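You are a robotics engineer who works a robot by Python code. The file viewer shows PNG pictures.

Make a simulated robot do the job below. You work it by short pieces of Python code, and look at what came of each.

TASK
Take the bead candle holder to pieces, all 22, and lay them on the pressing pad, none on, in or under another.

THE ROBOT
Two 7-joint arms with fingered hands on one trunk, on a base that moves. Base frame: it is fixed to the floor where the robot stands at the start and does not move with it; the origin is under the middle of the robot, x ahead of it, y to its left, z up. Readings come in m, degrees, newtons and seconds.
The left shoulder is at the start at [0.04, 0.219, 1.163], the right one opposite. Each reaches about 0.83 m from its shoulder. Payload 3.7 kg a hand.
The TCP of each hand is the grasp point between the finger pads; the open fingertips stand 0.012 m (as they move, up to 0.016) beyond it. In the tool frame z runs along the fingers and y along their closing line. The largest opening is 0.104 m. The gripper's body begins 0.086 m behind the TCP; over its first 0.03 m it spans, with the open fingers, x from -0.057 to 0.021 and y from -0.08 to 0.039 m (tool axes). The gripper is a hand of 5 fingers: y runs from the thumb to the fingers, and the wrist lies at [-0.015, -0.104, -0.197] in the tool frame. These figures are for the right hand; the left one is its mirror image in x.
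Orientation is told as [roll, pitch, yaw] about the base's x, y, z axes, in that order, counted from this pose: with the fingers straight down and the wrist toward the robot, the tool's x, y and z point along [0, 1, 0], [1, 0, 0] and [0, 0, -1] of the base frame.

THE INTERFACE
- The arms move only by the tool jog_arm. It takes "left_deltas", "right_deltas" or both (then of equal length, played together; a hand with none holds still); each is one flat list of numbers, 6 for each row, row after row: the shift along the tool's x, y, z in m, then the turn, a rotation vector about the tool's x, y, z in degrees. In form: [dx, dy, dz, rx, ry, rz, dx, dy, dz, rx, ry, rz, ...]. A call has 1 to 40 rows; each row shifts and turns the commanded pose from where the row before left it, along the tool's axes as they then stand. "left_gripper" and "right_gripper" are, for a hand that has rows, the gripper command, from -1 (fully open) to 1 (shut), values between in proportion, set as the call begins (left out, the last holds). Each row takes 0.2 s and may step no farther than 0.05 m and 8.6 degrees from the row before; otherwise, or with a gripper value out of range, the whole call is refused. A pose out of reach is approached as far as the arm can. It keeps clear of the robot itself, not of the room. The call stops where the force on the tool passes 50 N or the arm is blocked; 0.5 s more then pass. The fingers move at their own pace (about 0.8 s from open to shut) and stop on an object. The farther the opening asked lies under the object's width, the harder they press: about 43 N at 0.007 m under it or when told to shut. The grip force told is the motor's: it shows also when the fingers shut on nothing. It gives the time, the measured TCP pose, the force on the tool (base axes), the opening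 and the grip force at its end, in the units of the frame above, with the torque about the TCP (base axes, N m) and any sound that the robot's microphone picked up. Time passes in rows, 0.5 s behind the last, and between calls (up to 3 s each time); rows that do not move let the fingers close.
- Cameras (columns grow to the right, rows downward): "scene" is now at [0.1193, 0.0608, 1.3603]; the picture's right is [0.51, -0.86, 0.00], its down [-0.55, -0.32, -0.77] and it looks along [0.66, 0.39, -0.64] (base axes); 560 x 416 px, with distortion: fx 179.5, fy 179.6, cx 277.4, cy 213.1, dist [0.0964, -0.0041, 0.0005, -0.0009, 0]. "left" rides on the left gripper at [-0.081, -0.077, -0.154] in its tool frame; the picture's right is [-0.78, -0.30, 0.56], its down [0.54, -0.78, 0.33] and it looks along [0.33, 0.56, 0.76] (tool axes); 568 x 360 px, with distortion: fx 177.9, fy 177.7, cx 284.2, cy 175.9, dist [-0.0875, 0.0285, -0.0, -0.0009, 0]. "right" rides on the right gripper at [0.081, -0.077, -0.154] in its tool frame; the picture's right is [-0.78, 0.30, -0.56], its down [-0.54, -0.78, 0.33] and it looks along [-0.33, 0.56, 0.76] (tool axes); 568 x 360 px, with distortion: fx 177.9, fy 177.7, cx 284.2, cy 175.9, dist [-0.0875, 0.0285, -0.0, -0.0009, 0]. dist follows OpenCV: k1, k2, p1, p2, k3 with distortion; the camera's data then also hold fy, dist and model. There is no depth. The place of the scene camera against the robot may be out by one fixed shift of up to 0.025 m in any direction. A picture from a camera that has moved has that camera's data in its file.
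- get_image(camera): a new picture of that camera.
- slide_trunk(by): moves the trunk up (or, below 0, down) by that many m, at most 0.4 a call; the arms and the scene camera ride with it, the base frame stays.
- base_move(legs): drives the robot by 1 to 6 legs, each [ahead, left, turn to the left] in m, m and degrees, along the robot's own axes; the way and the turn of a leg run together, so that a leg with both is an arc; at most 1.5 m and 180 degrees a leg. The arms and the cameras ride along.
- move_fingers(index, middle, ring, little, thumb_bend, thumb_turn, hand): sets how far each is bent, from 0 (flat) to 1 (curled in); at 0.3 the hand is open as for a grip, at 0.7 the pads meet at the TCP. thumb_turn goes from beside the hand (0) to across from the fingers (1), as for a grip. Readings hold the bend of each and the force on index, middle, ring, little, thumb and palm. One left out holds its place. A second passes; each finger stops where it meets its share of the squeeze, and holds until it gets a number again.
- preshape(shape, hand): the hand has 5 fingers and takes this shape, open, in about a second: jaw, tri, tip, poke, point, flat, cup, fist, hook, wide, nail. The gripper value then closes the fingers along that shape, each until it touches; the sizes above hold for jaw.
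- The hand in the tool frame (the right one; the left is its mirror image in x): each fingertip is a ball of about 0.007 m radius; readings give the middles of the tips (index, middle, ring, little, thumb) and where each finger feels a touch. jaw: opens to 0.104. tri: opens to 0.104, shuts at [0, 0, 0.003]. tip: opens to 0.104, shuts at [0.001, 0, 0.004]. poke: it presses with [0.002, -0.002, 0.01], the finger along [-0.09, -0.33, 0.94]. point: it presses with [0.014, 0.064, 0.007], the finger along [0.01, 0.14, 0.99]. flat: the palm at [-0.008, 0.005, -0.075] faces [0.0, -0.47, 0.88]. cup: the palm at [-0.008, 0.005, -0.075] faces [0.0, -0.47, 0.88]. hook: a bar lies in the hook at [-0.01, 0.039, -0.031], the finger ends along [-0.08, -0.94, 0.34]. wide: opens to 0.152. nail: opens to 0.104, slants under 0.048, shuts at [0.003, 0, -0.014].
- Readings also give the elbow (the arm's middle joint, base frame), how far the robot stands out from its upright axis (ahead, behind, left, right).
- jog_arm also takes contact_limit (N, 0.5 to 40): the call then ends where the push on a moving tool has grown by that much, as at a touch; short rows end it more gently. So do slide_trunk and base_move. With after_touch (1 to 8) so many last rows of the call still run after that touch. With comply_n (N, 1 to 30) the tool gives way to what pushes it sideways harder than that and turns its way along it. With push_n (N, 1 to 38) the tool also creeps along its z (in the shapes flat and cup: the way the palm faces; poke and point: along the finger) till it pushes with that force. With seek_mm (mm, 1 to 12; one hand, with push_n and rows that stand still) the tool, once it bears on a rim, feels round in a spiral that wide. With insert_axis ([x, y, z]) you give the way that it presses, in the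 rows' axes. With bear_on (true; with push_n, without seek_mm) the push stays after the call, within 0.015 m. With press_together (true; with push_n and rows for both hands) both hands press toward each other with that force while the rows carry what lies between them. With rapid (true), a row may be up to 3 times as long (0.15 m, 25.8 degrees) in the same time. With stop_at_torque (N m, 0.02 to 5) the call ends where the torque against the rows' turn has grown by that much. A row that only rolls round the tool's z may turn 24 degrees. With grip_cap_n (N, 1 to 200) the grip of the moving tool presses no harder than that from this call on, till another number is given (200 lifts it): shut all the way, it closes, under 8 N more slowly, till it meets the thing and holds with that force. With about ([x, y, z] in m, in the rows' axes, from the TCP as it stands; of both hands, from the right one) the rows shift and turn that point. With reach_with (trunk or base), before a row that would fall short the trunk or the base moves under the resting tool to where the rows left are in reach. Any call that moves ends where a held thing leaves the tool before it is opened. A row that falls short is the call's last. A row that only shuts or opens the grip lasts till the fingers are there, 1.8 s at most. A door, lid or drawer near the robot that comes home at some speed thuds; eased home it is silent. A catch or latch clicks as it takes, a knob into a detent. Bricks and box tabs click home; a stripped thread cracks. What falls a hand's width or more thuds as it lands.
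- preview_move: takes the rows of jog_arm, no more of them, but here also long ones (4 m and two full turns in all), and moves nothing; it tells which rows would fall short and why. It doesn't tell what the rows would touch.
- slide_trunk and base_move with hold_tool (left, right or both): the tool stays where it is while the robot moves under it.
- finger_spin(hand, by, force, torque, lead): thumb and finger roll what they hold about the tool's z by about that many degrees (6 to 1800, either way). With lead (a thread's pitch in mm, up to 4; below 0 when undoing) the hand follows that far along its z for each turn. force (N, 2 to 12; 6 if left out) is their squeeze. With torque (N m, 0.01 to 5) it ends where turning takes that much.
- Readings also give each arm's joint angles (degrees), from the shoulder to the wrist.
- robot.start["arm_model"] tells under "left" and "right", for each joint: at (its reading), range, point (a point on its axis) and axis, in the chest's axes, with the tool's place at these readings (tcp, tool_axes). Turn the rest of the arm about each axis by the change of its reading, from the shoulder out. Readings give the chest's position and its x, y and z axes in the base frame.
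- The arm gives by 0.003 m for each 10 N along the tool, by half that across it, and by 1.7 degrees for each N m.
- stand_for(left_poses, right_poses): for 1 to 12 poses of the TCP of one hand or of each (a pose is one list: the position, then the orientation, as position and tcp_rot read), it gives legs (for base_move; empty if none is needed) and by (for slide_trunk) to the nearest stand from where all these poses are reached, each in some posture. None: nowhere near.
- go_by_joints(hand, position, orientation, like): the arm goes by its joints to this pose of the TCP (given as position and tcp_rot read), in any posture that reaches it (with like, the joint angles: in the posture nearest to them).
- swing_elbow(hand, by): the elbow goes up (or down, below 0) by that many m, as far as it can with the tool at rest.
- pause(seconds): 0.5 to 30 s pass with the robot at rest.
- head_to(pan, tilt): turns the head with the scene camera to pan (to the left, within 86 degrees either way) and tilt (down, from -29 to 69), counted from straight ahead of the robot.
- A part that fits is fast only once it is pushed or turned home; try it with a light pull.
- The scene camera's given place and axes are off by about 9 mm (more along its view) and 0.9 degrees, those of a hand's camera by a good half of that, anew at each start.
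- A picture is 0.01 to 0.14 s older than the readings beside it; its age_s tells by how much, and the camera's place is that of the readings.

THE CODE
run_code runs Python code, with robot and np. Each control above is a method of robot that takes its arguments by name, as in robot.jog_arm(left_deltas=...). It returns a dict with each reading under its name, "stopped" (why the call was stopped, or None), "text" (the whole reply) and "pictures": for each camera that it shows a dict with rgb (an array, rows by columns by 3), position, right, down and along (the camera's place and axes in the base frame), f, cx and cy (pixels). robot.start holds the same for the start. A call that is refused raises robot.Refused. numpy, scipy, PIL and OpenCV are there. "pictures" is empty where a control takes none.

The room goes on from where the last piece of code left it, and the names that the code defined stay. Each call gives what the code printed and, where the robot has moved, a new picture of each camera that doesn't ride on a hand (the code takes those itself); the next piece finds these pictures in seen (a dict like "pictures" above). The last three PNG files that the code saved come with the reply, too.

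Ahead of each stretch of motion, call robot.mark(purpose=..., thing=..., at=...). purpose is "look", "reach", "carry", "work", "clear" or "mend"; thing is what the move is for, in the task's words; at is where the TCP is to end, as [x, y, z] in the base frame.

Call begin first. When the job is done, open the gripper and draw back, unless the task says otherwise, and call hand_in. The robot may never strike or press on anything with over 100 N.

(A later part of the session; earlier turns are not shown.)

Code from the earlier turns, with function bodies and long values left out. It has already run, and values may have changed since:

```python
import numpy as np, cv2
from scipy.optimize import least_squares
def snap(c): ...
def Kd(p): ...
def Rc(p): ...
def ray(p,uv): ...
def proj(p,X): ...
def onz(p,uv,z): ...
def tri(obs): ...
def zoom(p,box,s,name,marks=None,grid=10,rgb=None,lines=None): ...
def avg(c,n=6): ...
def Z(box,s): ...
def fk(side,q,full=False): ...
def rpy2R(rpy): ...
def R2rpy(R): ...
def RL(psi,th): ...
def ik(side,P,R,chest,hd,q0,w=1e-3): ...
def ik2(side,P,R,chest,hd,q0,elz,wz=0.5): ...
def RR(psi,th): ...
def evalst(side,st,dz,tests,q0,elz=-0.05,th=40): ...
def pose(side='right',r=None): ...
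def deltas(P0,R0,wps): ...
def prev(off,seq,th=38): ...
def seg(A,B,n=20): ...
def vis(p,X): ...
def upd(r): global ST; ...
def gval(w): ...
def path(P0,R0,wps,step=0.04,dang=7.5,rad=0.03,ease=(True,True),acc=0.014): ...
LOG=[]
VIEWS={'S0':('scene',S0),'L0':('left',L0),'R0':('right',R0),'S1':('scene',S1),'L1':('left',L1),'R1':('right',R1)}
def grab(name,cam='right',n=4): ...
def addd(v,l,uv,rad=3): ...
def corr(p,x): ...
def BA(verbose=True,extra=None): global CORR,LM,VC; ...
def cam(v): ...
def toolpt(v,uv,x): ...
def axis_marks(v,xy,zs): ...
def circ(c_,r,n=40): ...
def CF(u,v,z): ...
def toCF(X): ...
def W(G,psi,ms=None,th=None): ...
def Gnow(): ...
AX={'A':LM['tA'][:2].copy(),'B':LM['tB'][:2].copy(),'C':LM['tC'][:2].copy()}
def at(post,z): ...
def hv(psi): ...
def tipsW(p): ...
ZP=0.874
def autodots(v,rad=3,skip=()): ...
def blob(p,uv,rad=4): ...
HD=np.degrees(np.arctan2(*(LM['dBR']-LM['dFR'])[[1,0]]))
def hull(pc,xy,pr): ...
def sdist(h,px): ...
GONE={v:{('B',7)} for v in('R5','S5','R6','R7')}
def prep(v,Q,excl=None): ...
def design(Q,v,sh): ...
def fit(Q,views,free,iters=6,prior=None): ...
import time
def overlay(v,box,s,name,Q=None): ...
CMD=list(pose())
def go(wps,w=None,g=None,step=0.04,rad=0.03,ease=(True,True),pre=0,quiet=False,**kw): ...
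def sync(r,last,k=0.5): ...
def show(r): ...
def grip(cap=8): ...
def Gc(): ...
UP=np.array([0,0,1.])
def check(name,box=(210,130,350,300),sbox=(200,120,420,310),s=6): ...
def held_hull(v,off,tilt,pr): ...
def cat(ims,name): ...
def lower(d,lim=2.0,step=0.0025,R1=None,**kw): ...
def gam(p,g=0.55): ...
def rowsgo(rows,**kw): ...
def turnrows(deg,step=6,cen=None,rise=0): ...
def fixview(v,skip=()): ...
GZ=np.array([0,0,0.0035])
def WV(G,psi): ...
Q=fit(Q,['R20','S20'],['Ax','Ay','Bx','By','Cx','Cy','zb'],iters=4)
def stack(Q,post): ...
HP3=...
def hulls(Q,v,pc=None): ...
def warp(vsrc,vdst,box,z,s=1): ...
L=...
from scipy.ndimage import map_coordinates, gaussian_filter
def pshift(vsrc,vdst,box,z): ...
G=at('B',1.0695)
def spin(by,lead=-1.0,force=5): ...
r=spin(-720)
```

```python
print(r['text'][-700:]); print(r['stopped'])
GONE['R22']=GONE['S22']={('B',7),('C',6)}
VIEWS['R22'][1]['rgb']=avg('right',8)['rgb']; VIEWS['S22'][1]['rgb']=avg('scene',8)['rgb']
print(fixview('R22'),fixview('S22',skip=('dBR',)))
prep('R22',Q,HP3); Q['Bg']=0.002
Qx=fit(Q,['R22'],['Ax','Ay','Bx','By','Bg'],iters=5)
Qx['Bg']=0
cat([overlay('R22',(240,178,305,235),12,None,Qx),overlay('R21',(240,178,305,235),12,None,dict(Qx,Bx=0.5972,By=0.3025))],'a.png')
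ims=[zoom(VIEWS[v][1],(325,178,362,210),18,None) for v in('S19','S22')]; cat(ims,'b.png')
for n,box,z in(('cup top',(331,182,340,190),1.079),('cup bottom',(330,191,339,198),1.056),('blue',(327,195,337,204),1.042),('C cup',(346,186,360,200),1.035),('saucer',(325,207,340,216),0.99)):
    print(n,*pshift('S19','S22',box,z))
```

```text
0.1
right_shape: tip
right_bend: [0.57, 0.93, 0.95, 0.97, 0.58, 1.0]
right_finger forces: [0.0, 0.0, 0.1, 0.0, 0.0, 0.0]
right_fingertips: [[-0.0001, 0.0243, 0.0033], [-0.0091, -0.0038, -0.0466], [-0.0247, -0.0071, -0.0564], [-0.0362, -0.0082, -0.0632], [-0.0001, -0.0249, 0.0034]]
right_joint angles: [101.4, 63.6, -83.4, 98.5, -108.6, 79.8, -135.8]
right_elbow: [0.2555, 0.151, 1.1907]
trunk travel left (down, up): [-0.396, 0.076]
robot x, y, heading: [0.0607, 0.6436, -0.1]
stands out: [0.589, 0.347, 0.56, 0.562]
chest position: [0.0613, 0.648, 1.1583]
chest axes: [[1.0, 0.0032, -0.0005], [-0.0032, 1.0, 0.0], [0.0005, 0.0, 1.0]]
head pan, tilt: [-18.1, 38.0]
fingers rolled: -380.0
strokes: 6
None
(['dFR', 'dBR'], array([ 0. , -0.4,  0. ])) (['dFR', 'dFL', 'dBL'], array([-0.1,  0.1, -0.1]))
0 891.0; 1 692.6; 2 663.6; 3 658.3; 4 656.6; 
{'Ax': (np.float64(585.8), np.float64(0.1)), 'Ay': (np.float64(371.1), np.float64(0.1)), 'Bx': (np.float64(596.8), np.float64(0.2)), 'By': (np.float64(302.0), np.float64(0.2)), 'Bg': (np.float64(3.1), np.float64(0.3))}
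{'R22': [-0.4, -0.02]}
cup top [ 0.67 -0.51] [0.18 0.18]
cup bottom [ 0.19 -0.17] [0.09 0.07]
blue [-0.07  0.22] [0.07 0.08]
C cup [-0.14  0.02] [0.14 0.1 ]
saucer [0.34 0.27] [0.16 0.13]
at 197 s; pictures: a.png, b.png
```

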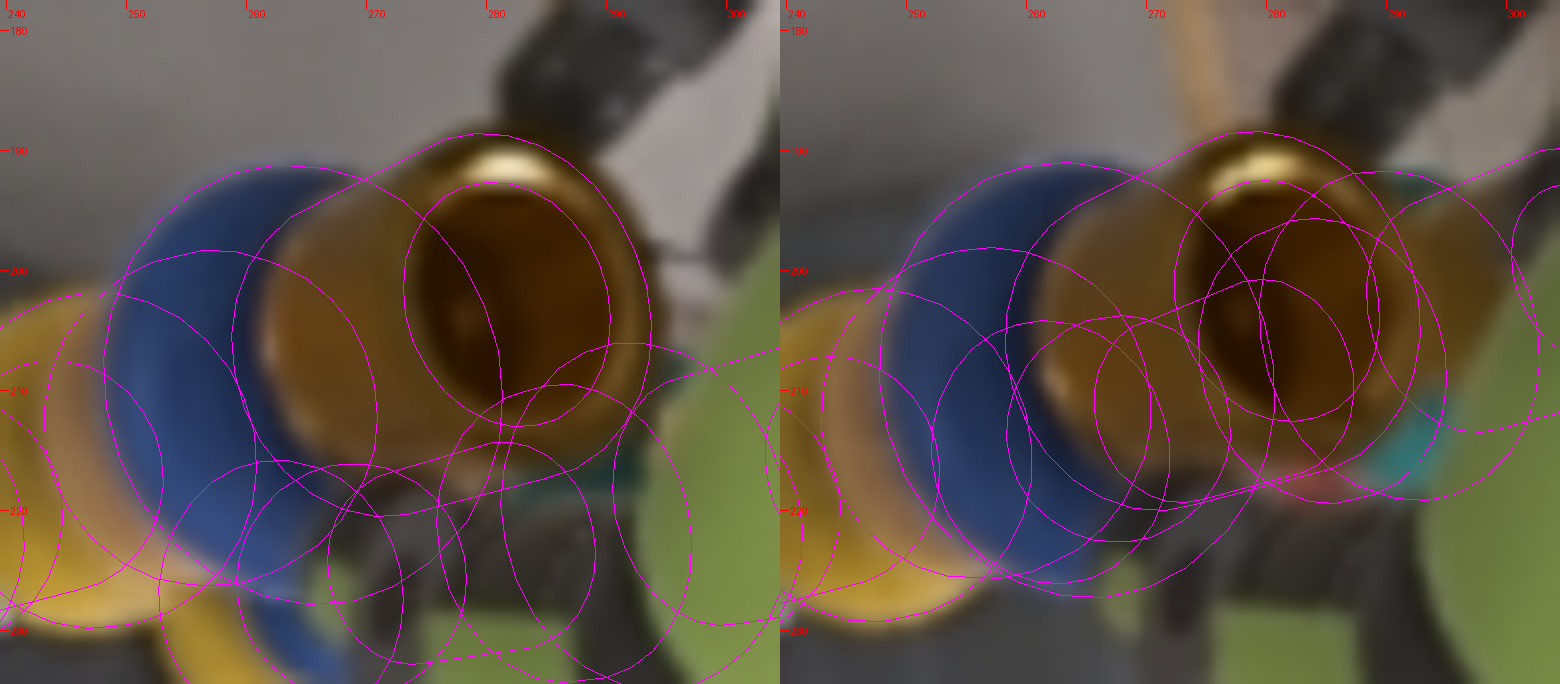

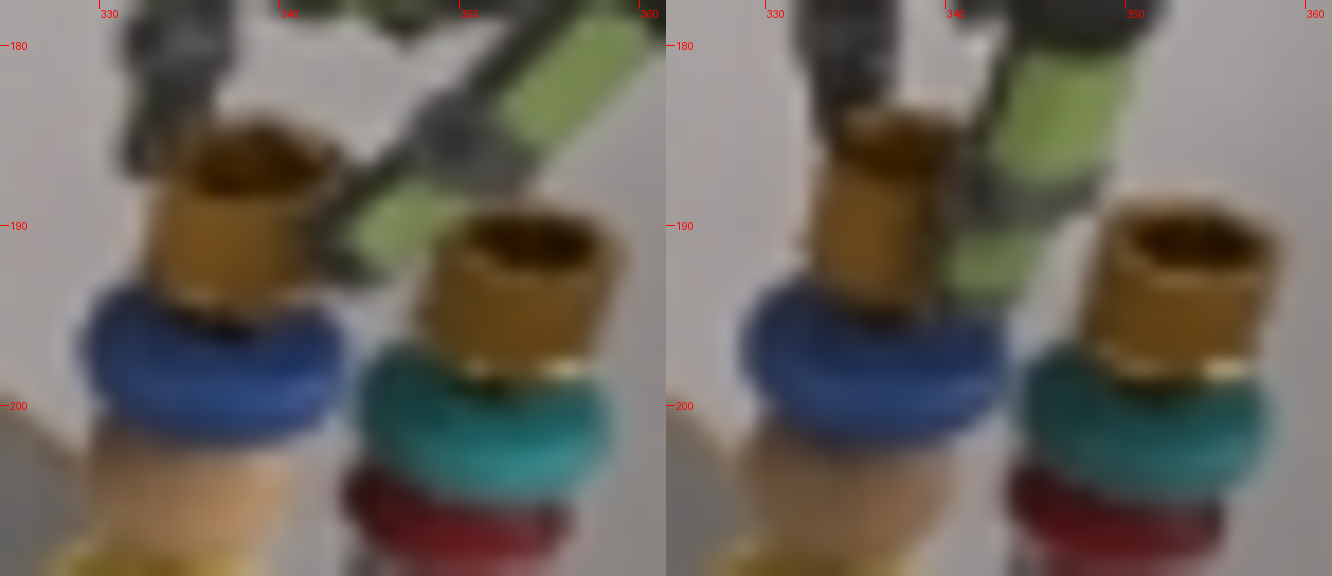

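```python
AX['B']=np.array([0.5970,0.3023])
def psinow():
    x=CMD[1][:,0]; return np.degrees(np.arctan2(x[1],x[0]))-HD
def arc(post,z0,z1,p0,p1,step):
    n=int(np.ceil(abs(p1-p0)/step))+1; w=np.ones(n); w[0]=w[-1]=0.5; s=np.cumsum(w)/w.sum()
    return [WV(at(post,z0+(z1-z0)*t),p0+(p1-p0)*t) for t in s]
def blend(rows):
    """start the rows from CMD without a jump"""
    return rows
zg=1.0715
rows=arc('B',1.072,zg,psinow(),-15,8.2)+arc('B',zg,zg+0.003,-15,108,8.2)
print(len(rows),robot.preview_move(right_deltas=deltas(CMD[0],CMD[1],rows))['text'][:400])
def rollrows(P0,R0,rows):
    """rows as deltas; turns over 8.6 degrees must be pure rolls"""
    d=np.array(deltas(P0,R0,rows)).reshape(-1,6); return d
print(rollrows(CMD[0],CMD[1],arc('B',1.072,zg,psinow(),-15,14)).round(4))
```

```text
29 right hand would fall short: row 29 (row 29: joint 7 at its end (1 is at the shoulder); short by 0.0 m and 4.0 degrees; another posture of the arm reaches the last pose; with reach_with the robot looks for a place from which the rows are in reach)
right fingertips at the last pose, as now bent (base frame): [[0.618, 0.313, 1.075], [0.596, 0.293, 1.126], [0.6, 0.277, 1.135], [0.603, 0.267, 1.142], 
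[[ 2.10000e-03 -2.70000e-03  1.00000e-04 -2.60400e-01  7.16100e-01
   6.42760e+00]
 [ 0.00000e+00  0.00000e+00  1.00000e-04  0.00000e+00  0.00000e+00
   1.28591e+01]
 [ 0.00000e+00  0.00000e+00  1.00000e-04  0.00000e+00  0.00000e+00
   1.28591e+01]
 [ 0.00000e+00  0.00000e+00  1.00000e-04  0.00000e+00  0.00000e+00
   1.28591e+01]
 [ 0.00000e+00  0.00000e+00  1.00000e-04  0.00000e+00  0.00000e+00
   1.28591e+01]
 [ 0.00000e+00  0.00000e+00  1.00000e-04  0.00000e+00  0.00000e+00
   1.28591e+01]
 [ 0.00000e+00  0.00000e+00  1.00000e-04  0.00000e+00  0.00000e+00
   1.28591e+01]
 [ 0.00000e+00  0.00000e+00  0.00000e+00  0.00000e+00  0.00000e+00
   6.42960e+00]]
at 197 s; pictures: scene
```

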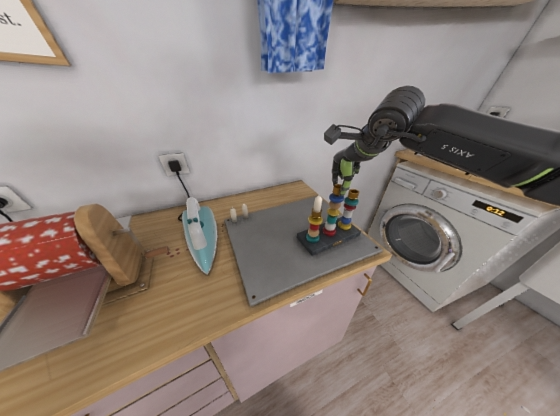

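```python
def rowsq(rows,tag='',k=0.5,**kw):
    r=upd(robot.jog_arm(right_deltas=deltas(CMD[0],CMD[1],rows),**kw)); LOG.append(r); sync(r,rows[-1],k)
    P,R=pose(); print(tag,('STOP '+r['stopped'][:90]) if r['stopped'] else '','t',r['clock'],'err',((P-rows[-1][0])*1000).round(1),'psi',round(psinow()),'F',r['right_force'],'T',r['right_torque'],'w',r['right_width'],'ff',r['right_finger forces'][0],r['right_finger forces'][4],'q',[round(x) for x in r['right_joint angles']],'el',np.round(r['right_elbow'],2))
    return r
def back(post,z,p0=-25):
    rows=[tuple(CMD)]+arc(post,(CMD[0]+CMD[1]@GZ)[2],z,psinow(),p0,15)
    return rowsq(rows,'back',right_gripper=gval(0.042))
def stroke(post,z,p1=95,rise=0.003,cap=8):
    rows=[tuple(CMD)]+arc(post,z,z+rise,psinow(),p1,12); rows+=[rows[-1]]*2
    return rowsq(rows,'turn',k=0,right_gripper=1,grip_cap_n=cap)
robot.mark(purpose='work',thing='middle candle cup',at=list(WV(at('B',zg),95)[0]))
r=back('B',zg)
i1=check('23')
r=stroke('B',zg); print(r.get('right_touch'),r.get('right_mean force'))
i2=check('24'); i1.save('a.png'); i2.save('b.png')
```

```text
back  t 199.2 err [ 0.2  1.5 -1.1] psi -25 F [-0.3, 0.4, -0.3] T [0.03, 0.01, -0.01] w 0.0405 ff 0.0 0.1 q [117, 32, -117, 68, -90, 115, -46] el [0.35 0.28 1.28]
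turn  t 203.2 err [-0.1 -2.6 -1.5] psi 95 F [0.6, -3.1, -4.9] T [-0.01, 0.0, -0.04] w 0.0243 ff 6.6 7.2 q [122, 66, -111, 95, -88, 62, -161] el [0.23 0.15 1.23]
[[-0.0007, 0.0156, 0.0033], None, None, None, [-0.0005, -0.0126, 0.0034]] [-0.66, -2.81, -4.08]
at 203 s; pictures: scene, a.png, b.png
```

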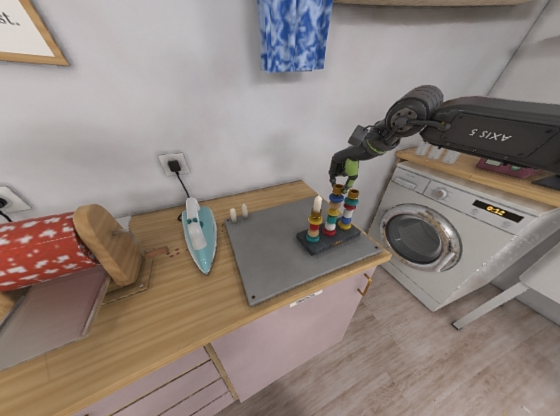

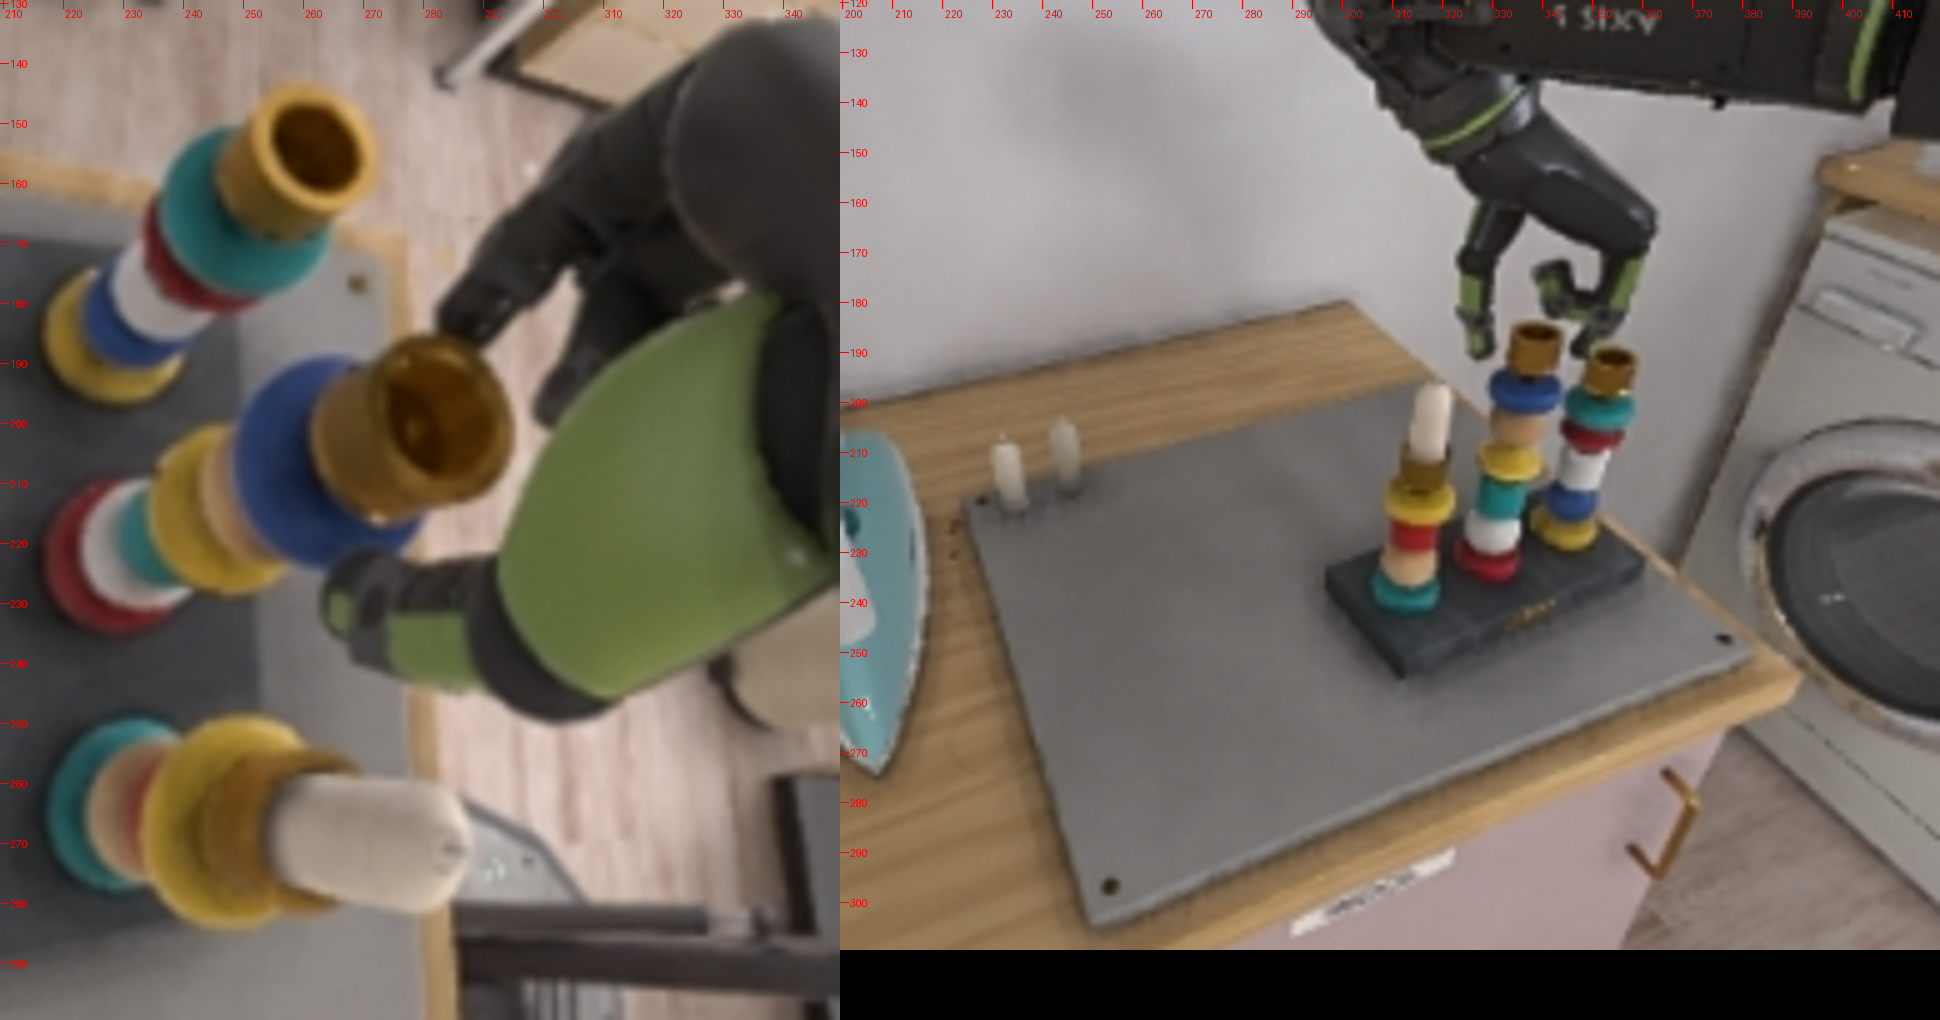

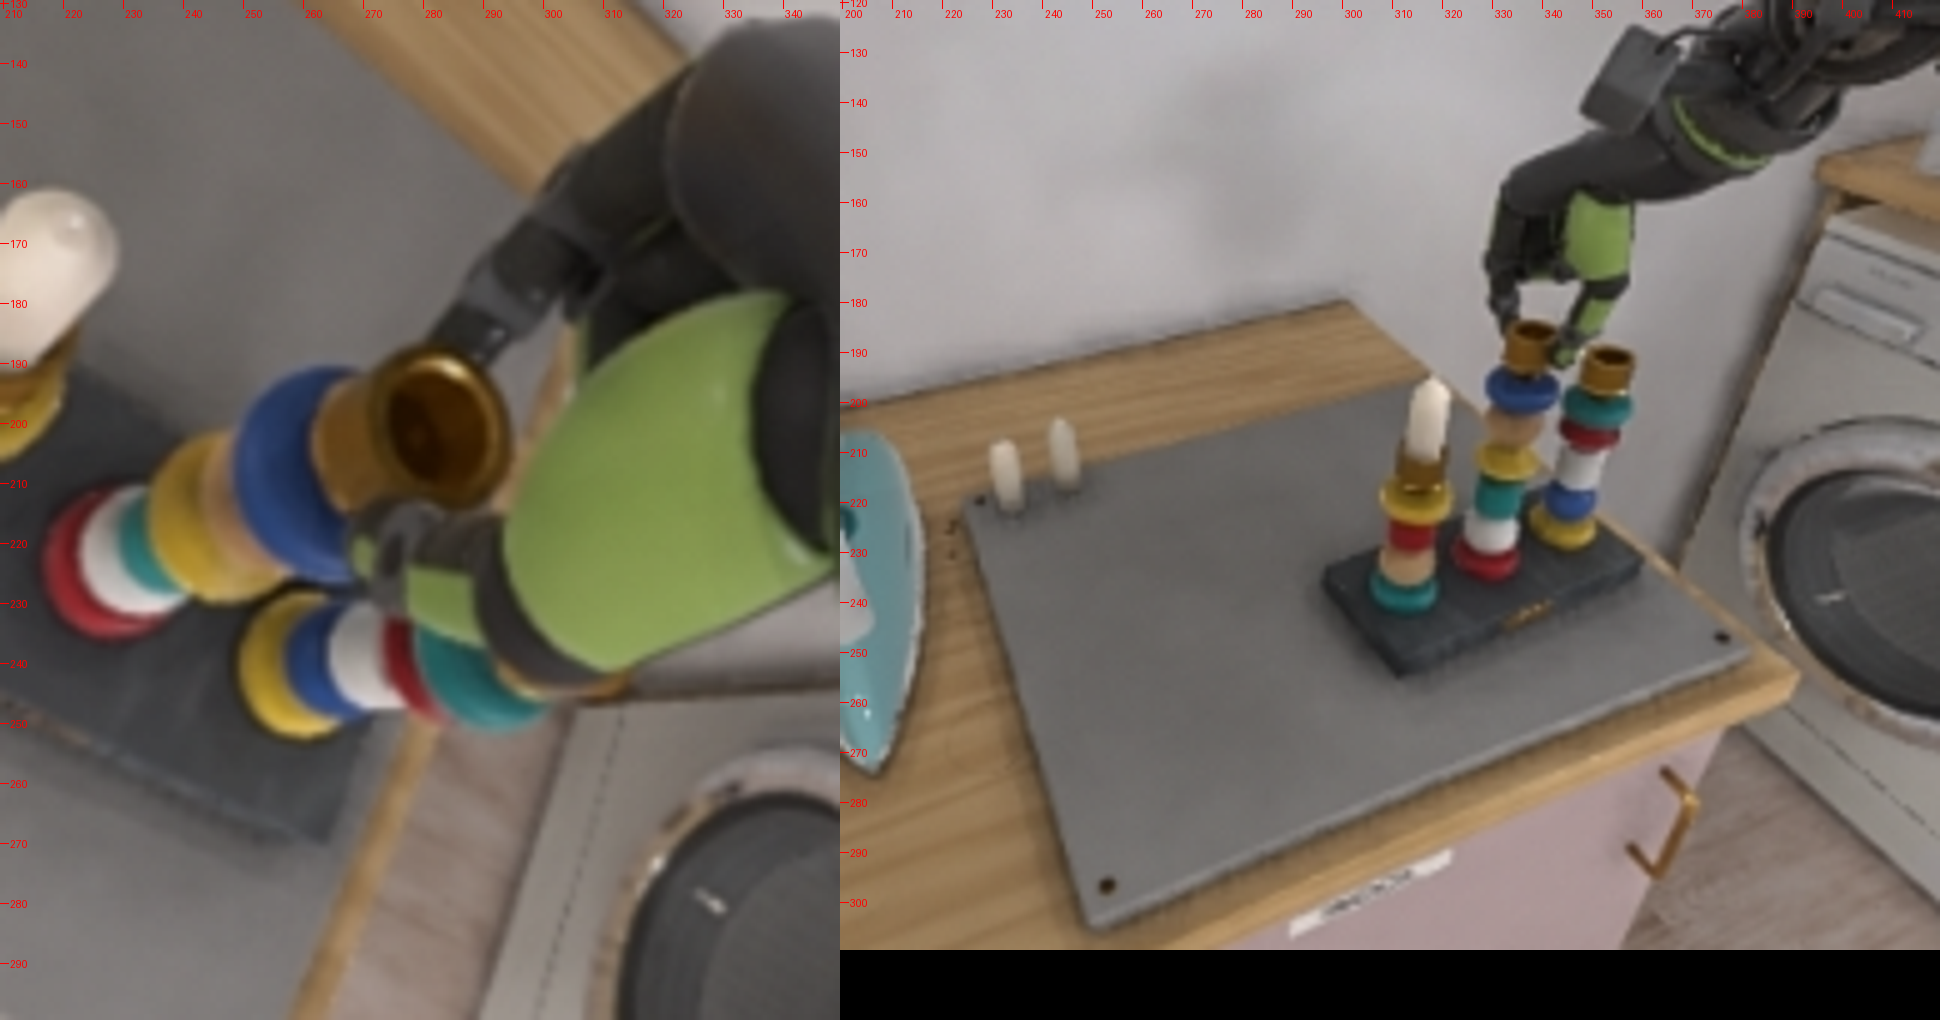

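```python
TURN={'B':70+360+380+120}
def unscrew(post,z,nmax,rise=0.0027,dz=0.00033):
    for i in range(nmax):
        back(post,z)
        r=stroke(post,z,rise=rise); TURN[post]+=120; z+=dz
        mf=np.array(r['right_mean force']); print('   total',TURN[post],'mean F',mf,'touch',r['right_touch'][0],r['right_touch'][4])
        if r['stopped'] or mf[2]>-2.0 or r['right_width']<0.018: break
    return z,r
AX['B']=np.array([0.5970,0.3015])
zg,r=unscrew('B',zg+0.0003,5)
check('25').save('a.png')
```

```text
back  t 206.8 err [0.4 1.1 2.6] psi -25 F [-0.5, 0.2, -0.7] T [0.02, 0.0, -0.02] w 0.0426 ff 0.1 0.0 q [119, 31, -122, 68, -87, 113, -46] el [0.35 0.28 1.28]
turn  t 210.6 err [ 0.6 -1.9 -1.8] psi 95 F [2.7, -1.7, -0.9] T [0.02, -0.03, -0.03] w 0.0258 ff 7.9 6.6 q [125, 65, -115, 95, -87, 60, -161] el [0.23 0.15 1.24]
   total 1050 mean F [ 1.91 -2.14 -0.16] touch [-0.0001, 0.0157, 0.0038] [0.0003, -0.0138, 0.0022]
at 211 s; pictures: scene, a.png
```

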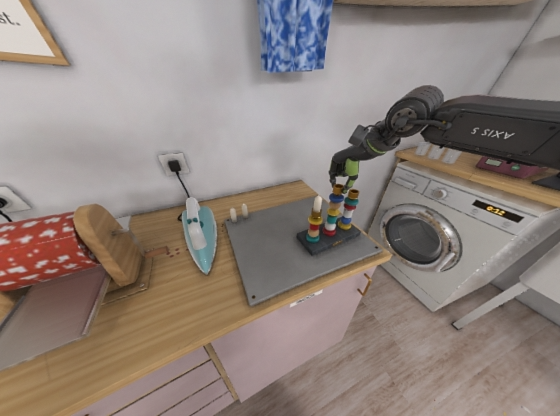

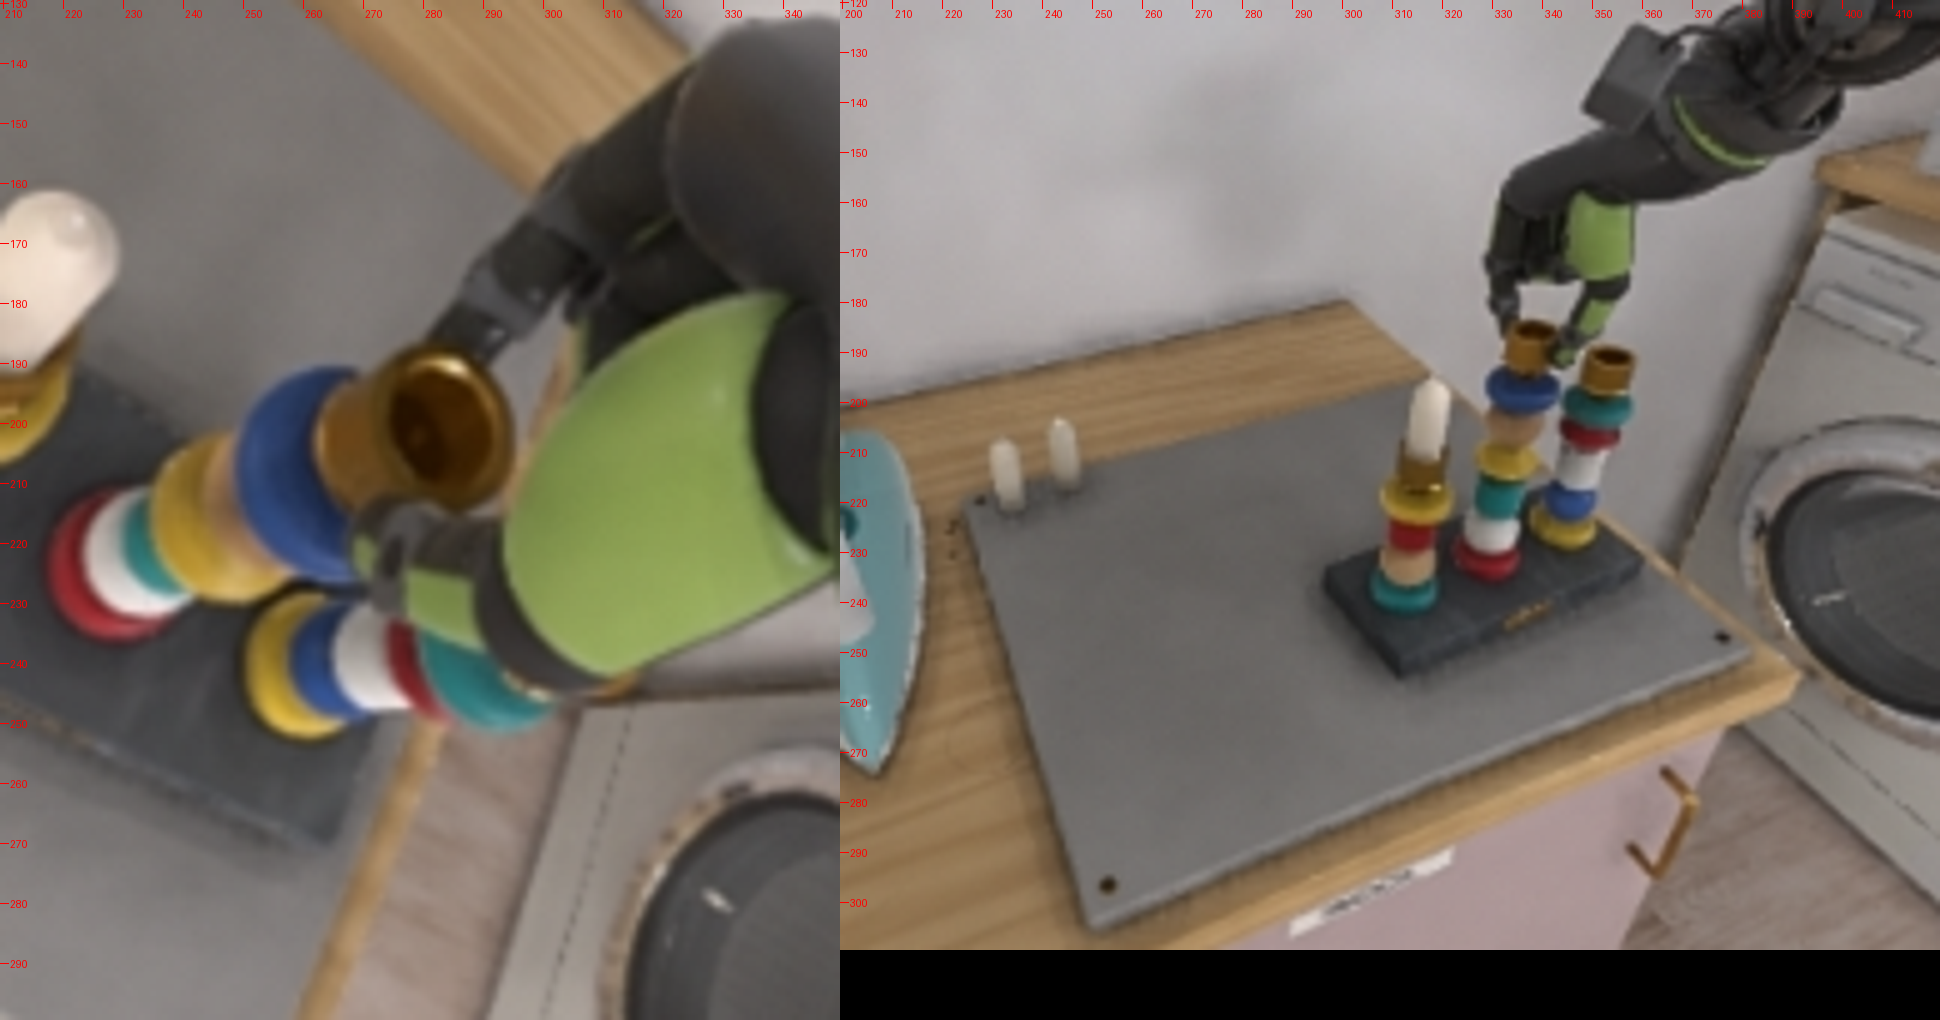

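```python
def tug(d=0.008,lim=3):
    P,R=CMD; n=int(round(d/0.002)); rows=[(P+UP*d*(i+1)/n,R) for i in range(n)]
    return rowsq(rows,'tug',k=0,contact_limit=lim)
r=tug()
check('26').save('a.png')
```

```text
tug STOP stopped in row 3 (right hand): the force on the tool changed by as much as was asked; the  t 211.8 err [ 0.4 -2.2 -9.4] psi 95 F [2.7, -1.7, 0.2] T [0.0, -0.01, -0.02] w 0.0255 ff 7.9 6.2 q [125, 65, -115, 95, -87, 61, -161] el [0.23 0.15 1.24]
at 212 s; pictures: scene, a.png
```

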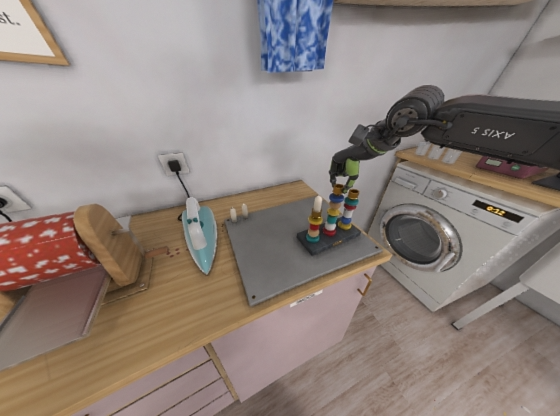

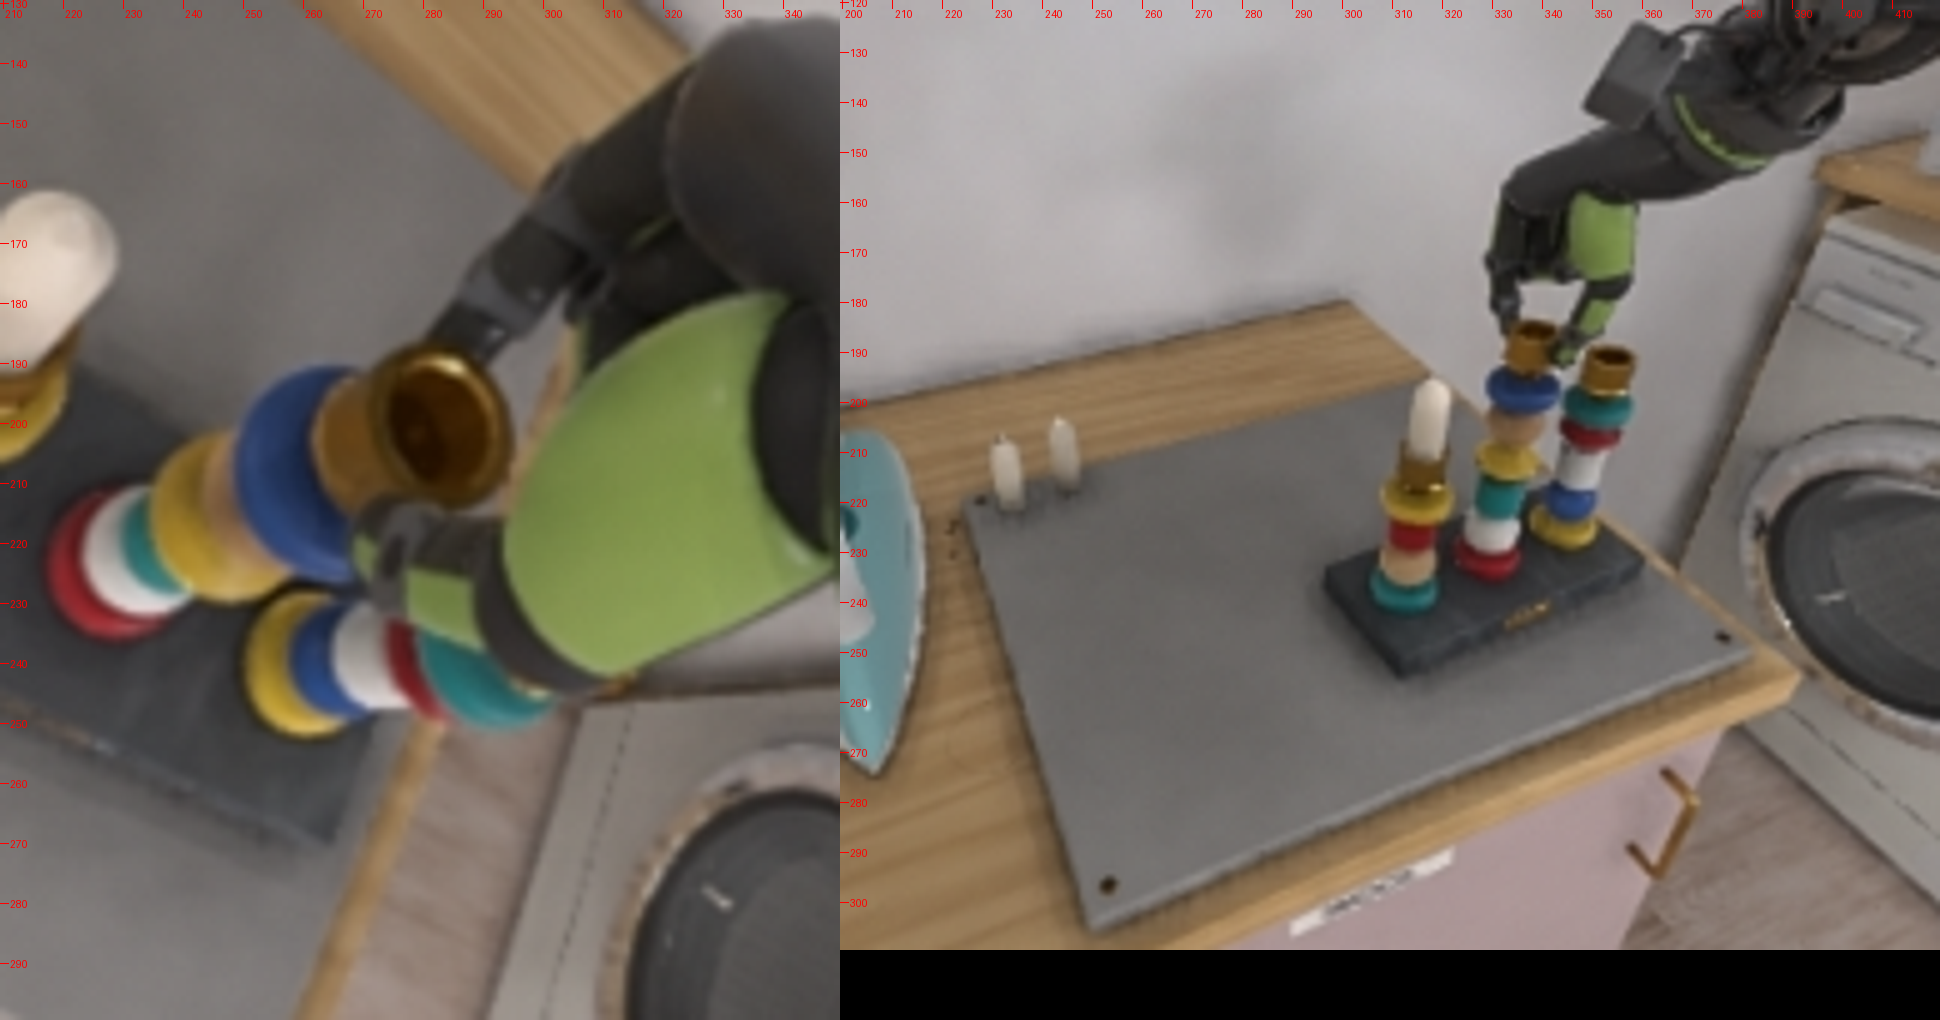

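```python
def back(post,z,p0=-25):
    rows=[tuple(CMD)]+arc(post,(CMD[0]+CMD[1]@GZ)[2],z,psinow(),p0,15)
    return rowsq(rows,'back',k=0.25,right_gripper=gval(0.042))
def stroke(post,z=None,p1=95,rise=0.003,cap=8):
    z=(CMD[0]+CMD[1]@GZ)[2]
    rows=[tuple(CMD)]+arc(post,z,z+rise,psinow(),p1,12); rows+=[rows[-1]]*2
    return rowsq(rows,'turn',k=0,right_gripper=1,grip_cap_n=cap)
AX['B']=np.array([0.5972,0.3010])
zg,r=unscrew('B',zg,6,rise=0.0034)
check('27').save('a.png')
```

```text
back  t 215.3 err [-0.6  2.4  1.6] psi -25 F [0.0, 0.1, 0.5] T [0.03, 0.01, 0.0] w 0.0423 ff 0.0 0.0 q [119, 31, -122, 67, -87, 113, -46] el [0.35 0.28 1.28]
turn  t 219.8 err [-1.5  0.1  0.5] psi 95 F [1.4, -1.6, -3.4] T [0.02, 0.01, -0.02] w 0.0276 ff 7.2 5.2 q [125, 65, -114, 94, -87, 62, -161] el [0.23 0.15 1.24]
   total 1170 mean F [ 1.7  -1.12 -2.36] touch [0.0016, 0.0161, 0.0036] [-0.001, -0.0126, 0.0015]
back  t 222.9 err [-0.2  1.6  1.1] psi -25 F [0.4, 0.8, 0.0] T [0.01, -0.02, 0.0] w 0.0427 ff 0.1 0.1 q [119, 31, -121, 68, -88, 114, -46] el [0.35 0.28 1.28]
turn  t 226.9 err [-0.8 -0.2  1.5] psi 95 F [2.1, 0.5, 1.0] T [0.02, -0.1, 0.02] w 0.0233 ff 7.9 6.6 q [126, 64, -115, 94, -86, 61, -161] el [0.23 0.15 1.24]
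   total 1290 mean F [1.32 0.12 0.03] touch [0.0002, 0.0143, 0.0041] [0.0011, -0.0145, 0.0023]
at 227 s; pictures: scene, a.png
```

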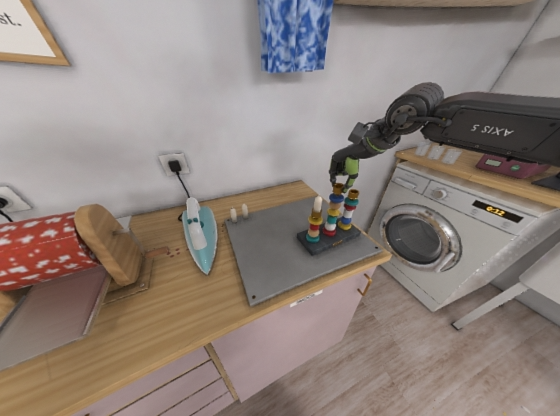

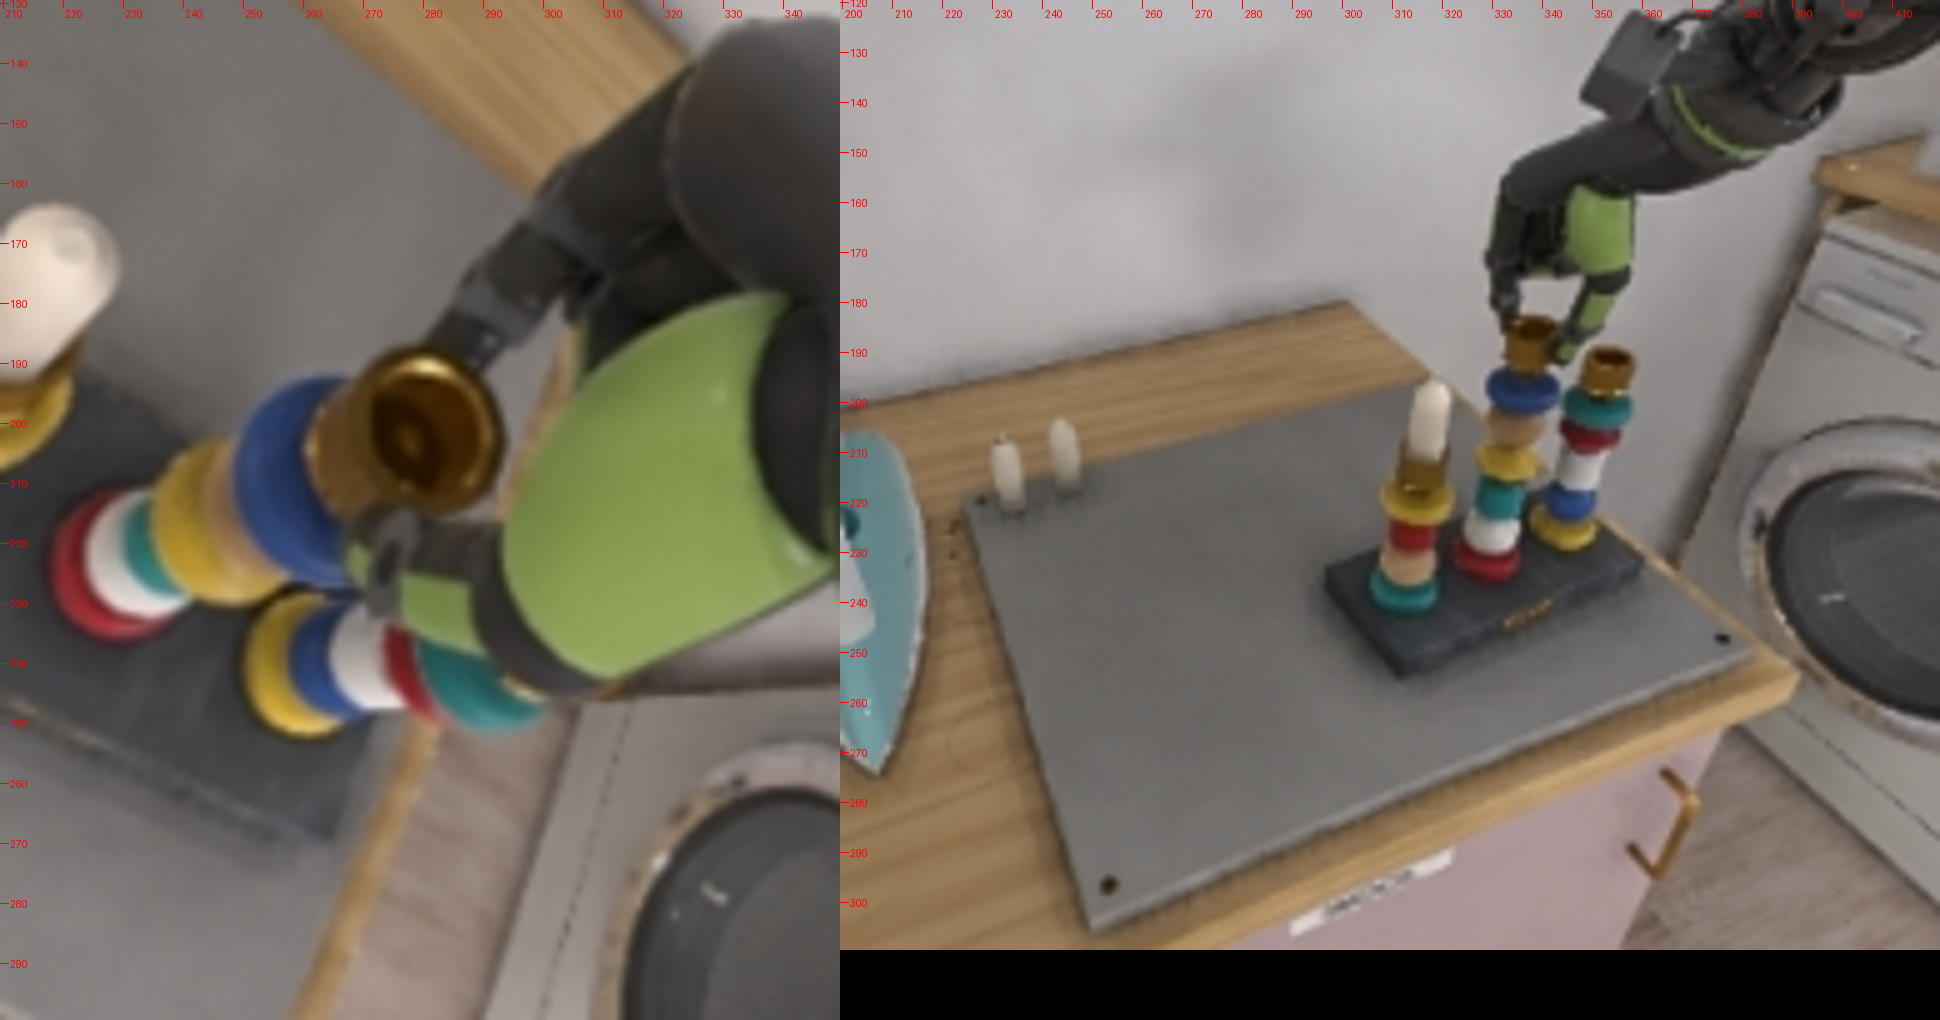

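```python
robot.mark(purpose='carry',thing='middle candle cup',at=list(CF(0.334,0.298,ZP+0.025)))
r=go([(CMD[0]+0.022*UP,CMD[1])],step=0.005,contact_limit=3.5)
check('28').save('a.png')
q=avg('scene',8); p=avg('right',6); cat([zoom(q,(322,168,357,208),20,None,rgb=gam(q,0.75)),zoom(p,(235,180,305,240),13,None,rgb=gam(p,0.7))],'b.png')
```

```text
rows 5 err mm [-1.9  1.   0.8] deg [0.  0.3 0. ] t=228.4 G=[0.5942, 0.3012, 1.0997] F=[-0.5, -1.0, -0.7] w=0.0232 ff=[7.3, 0.1, 0.0, 0.0, 7.2, 0.1] q=[127, 64, -114, 93, -84, 64, -162] el=[0.23, 0.15, 1.25]
at 228 s; pictures: scene, a.png, b.png
```

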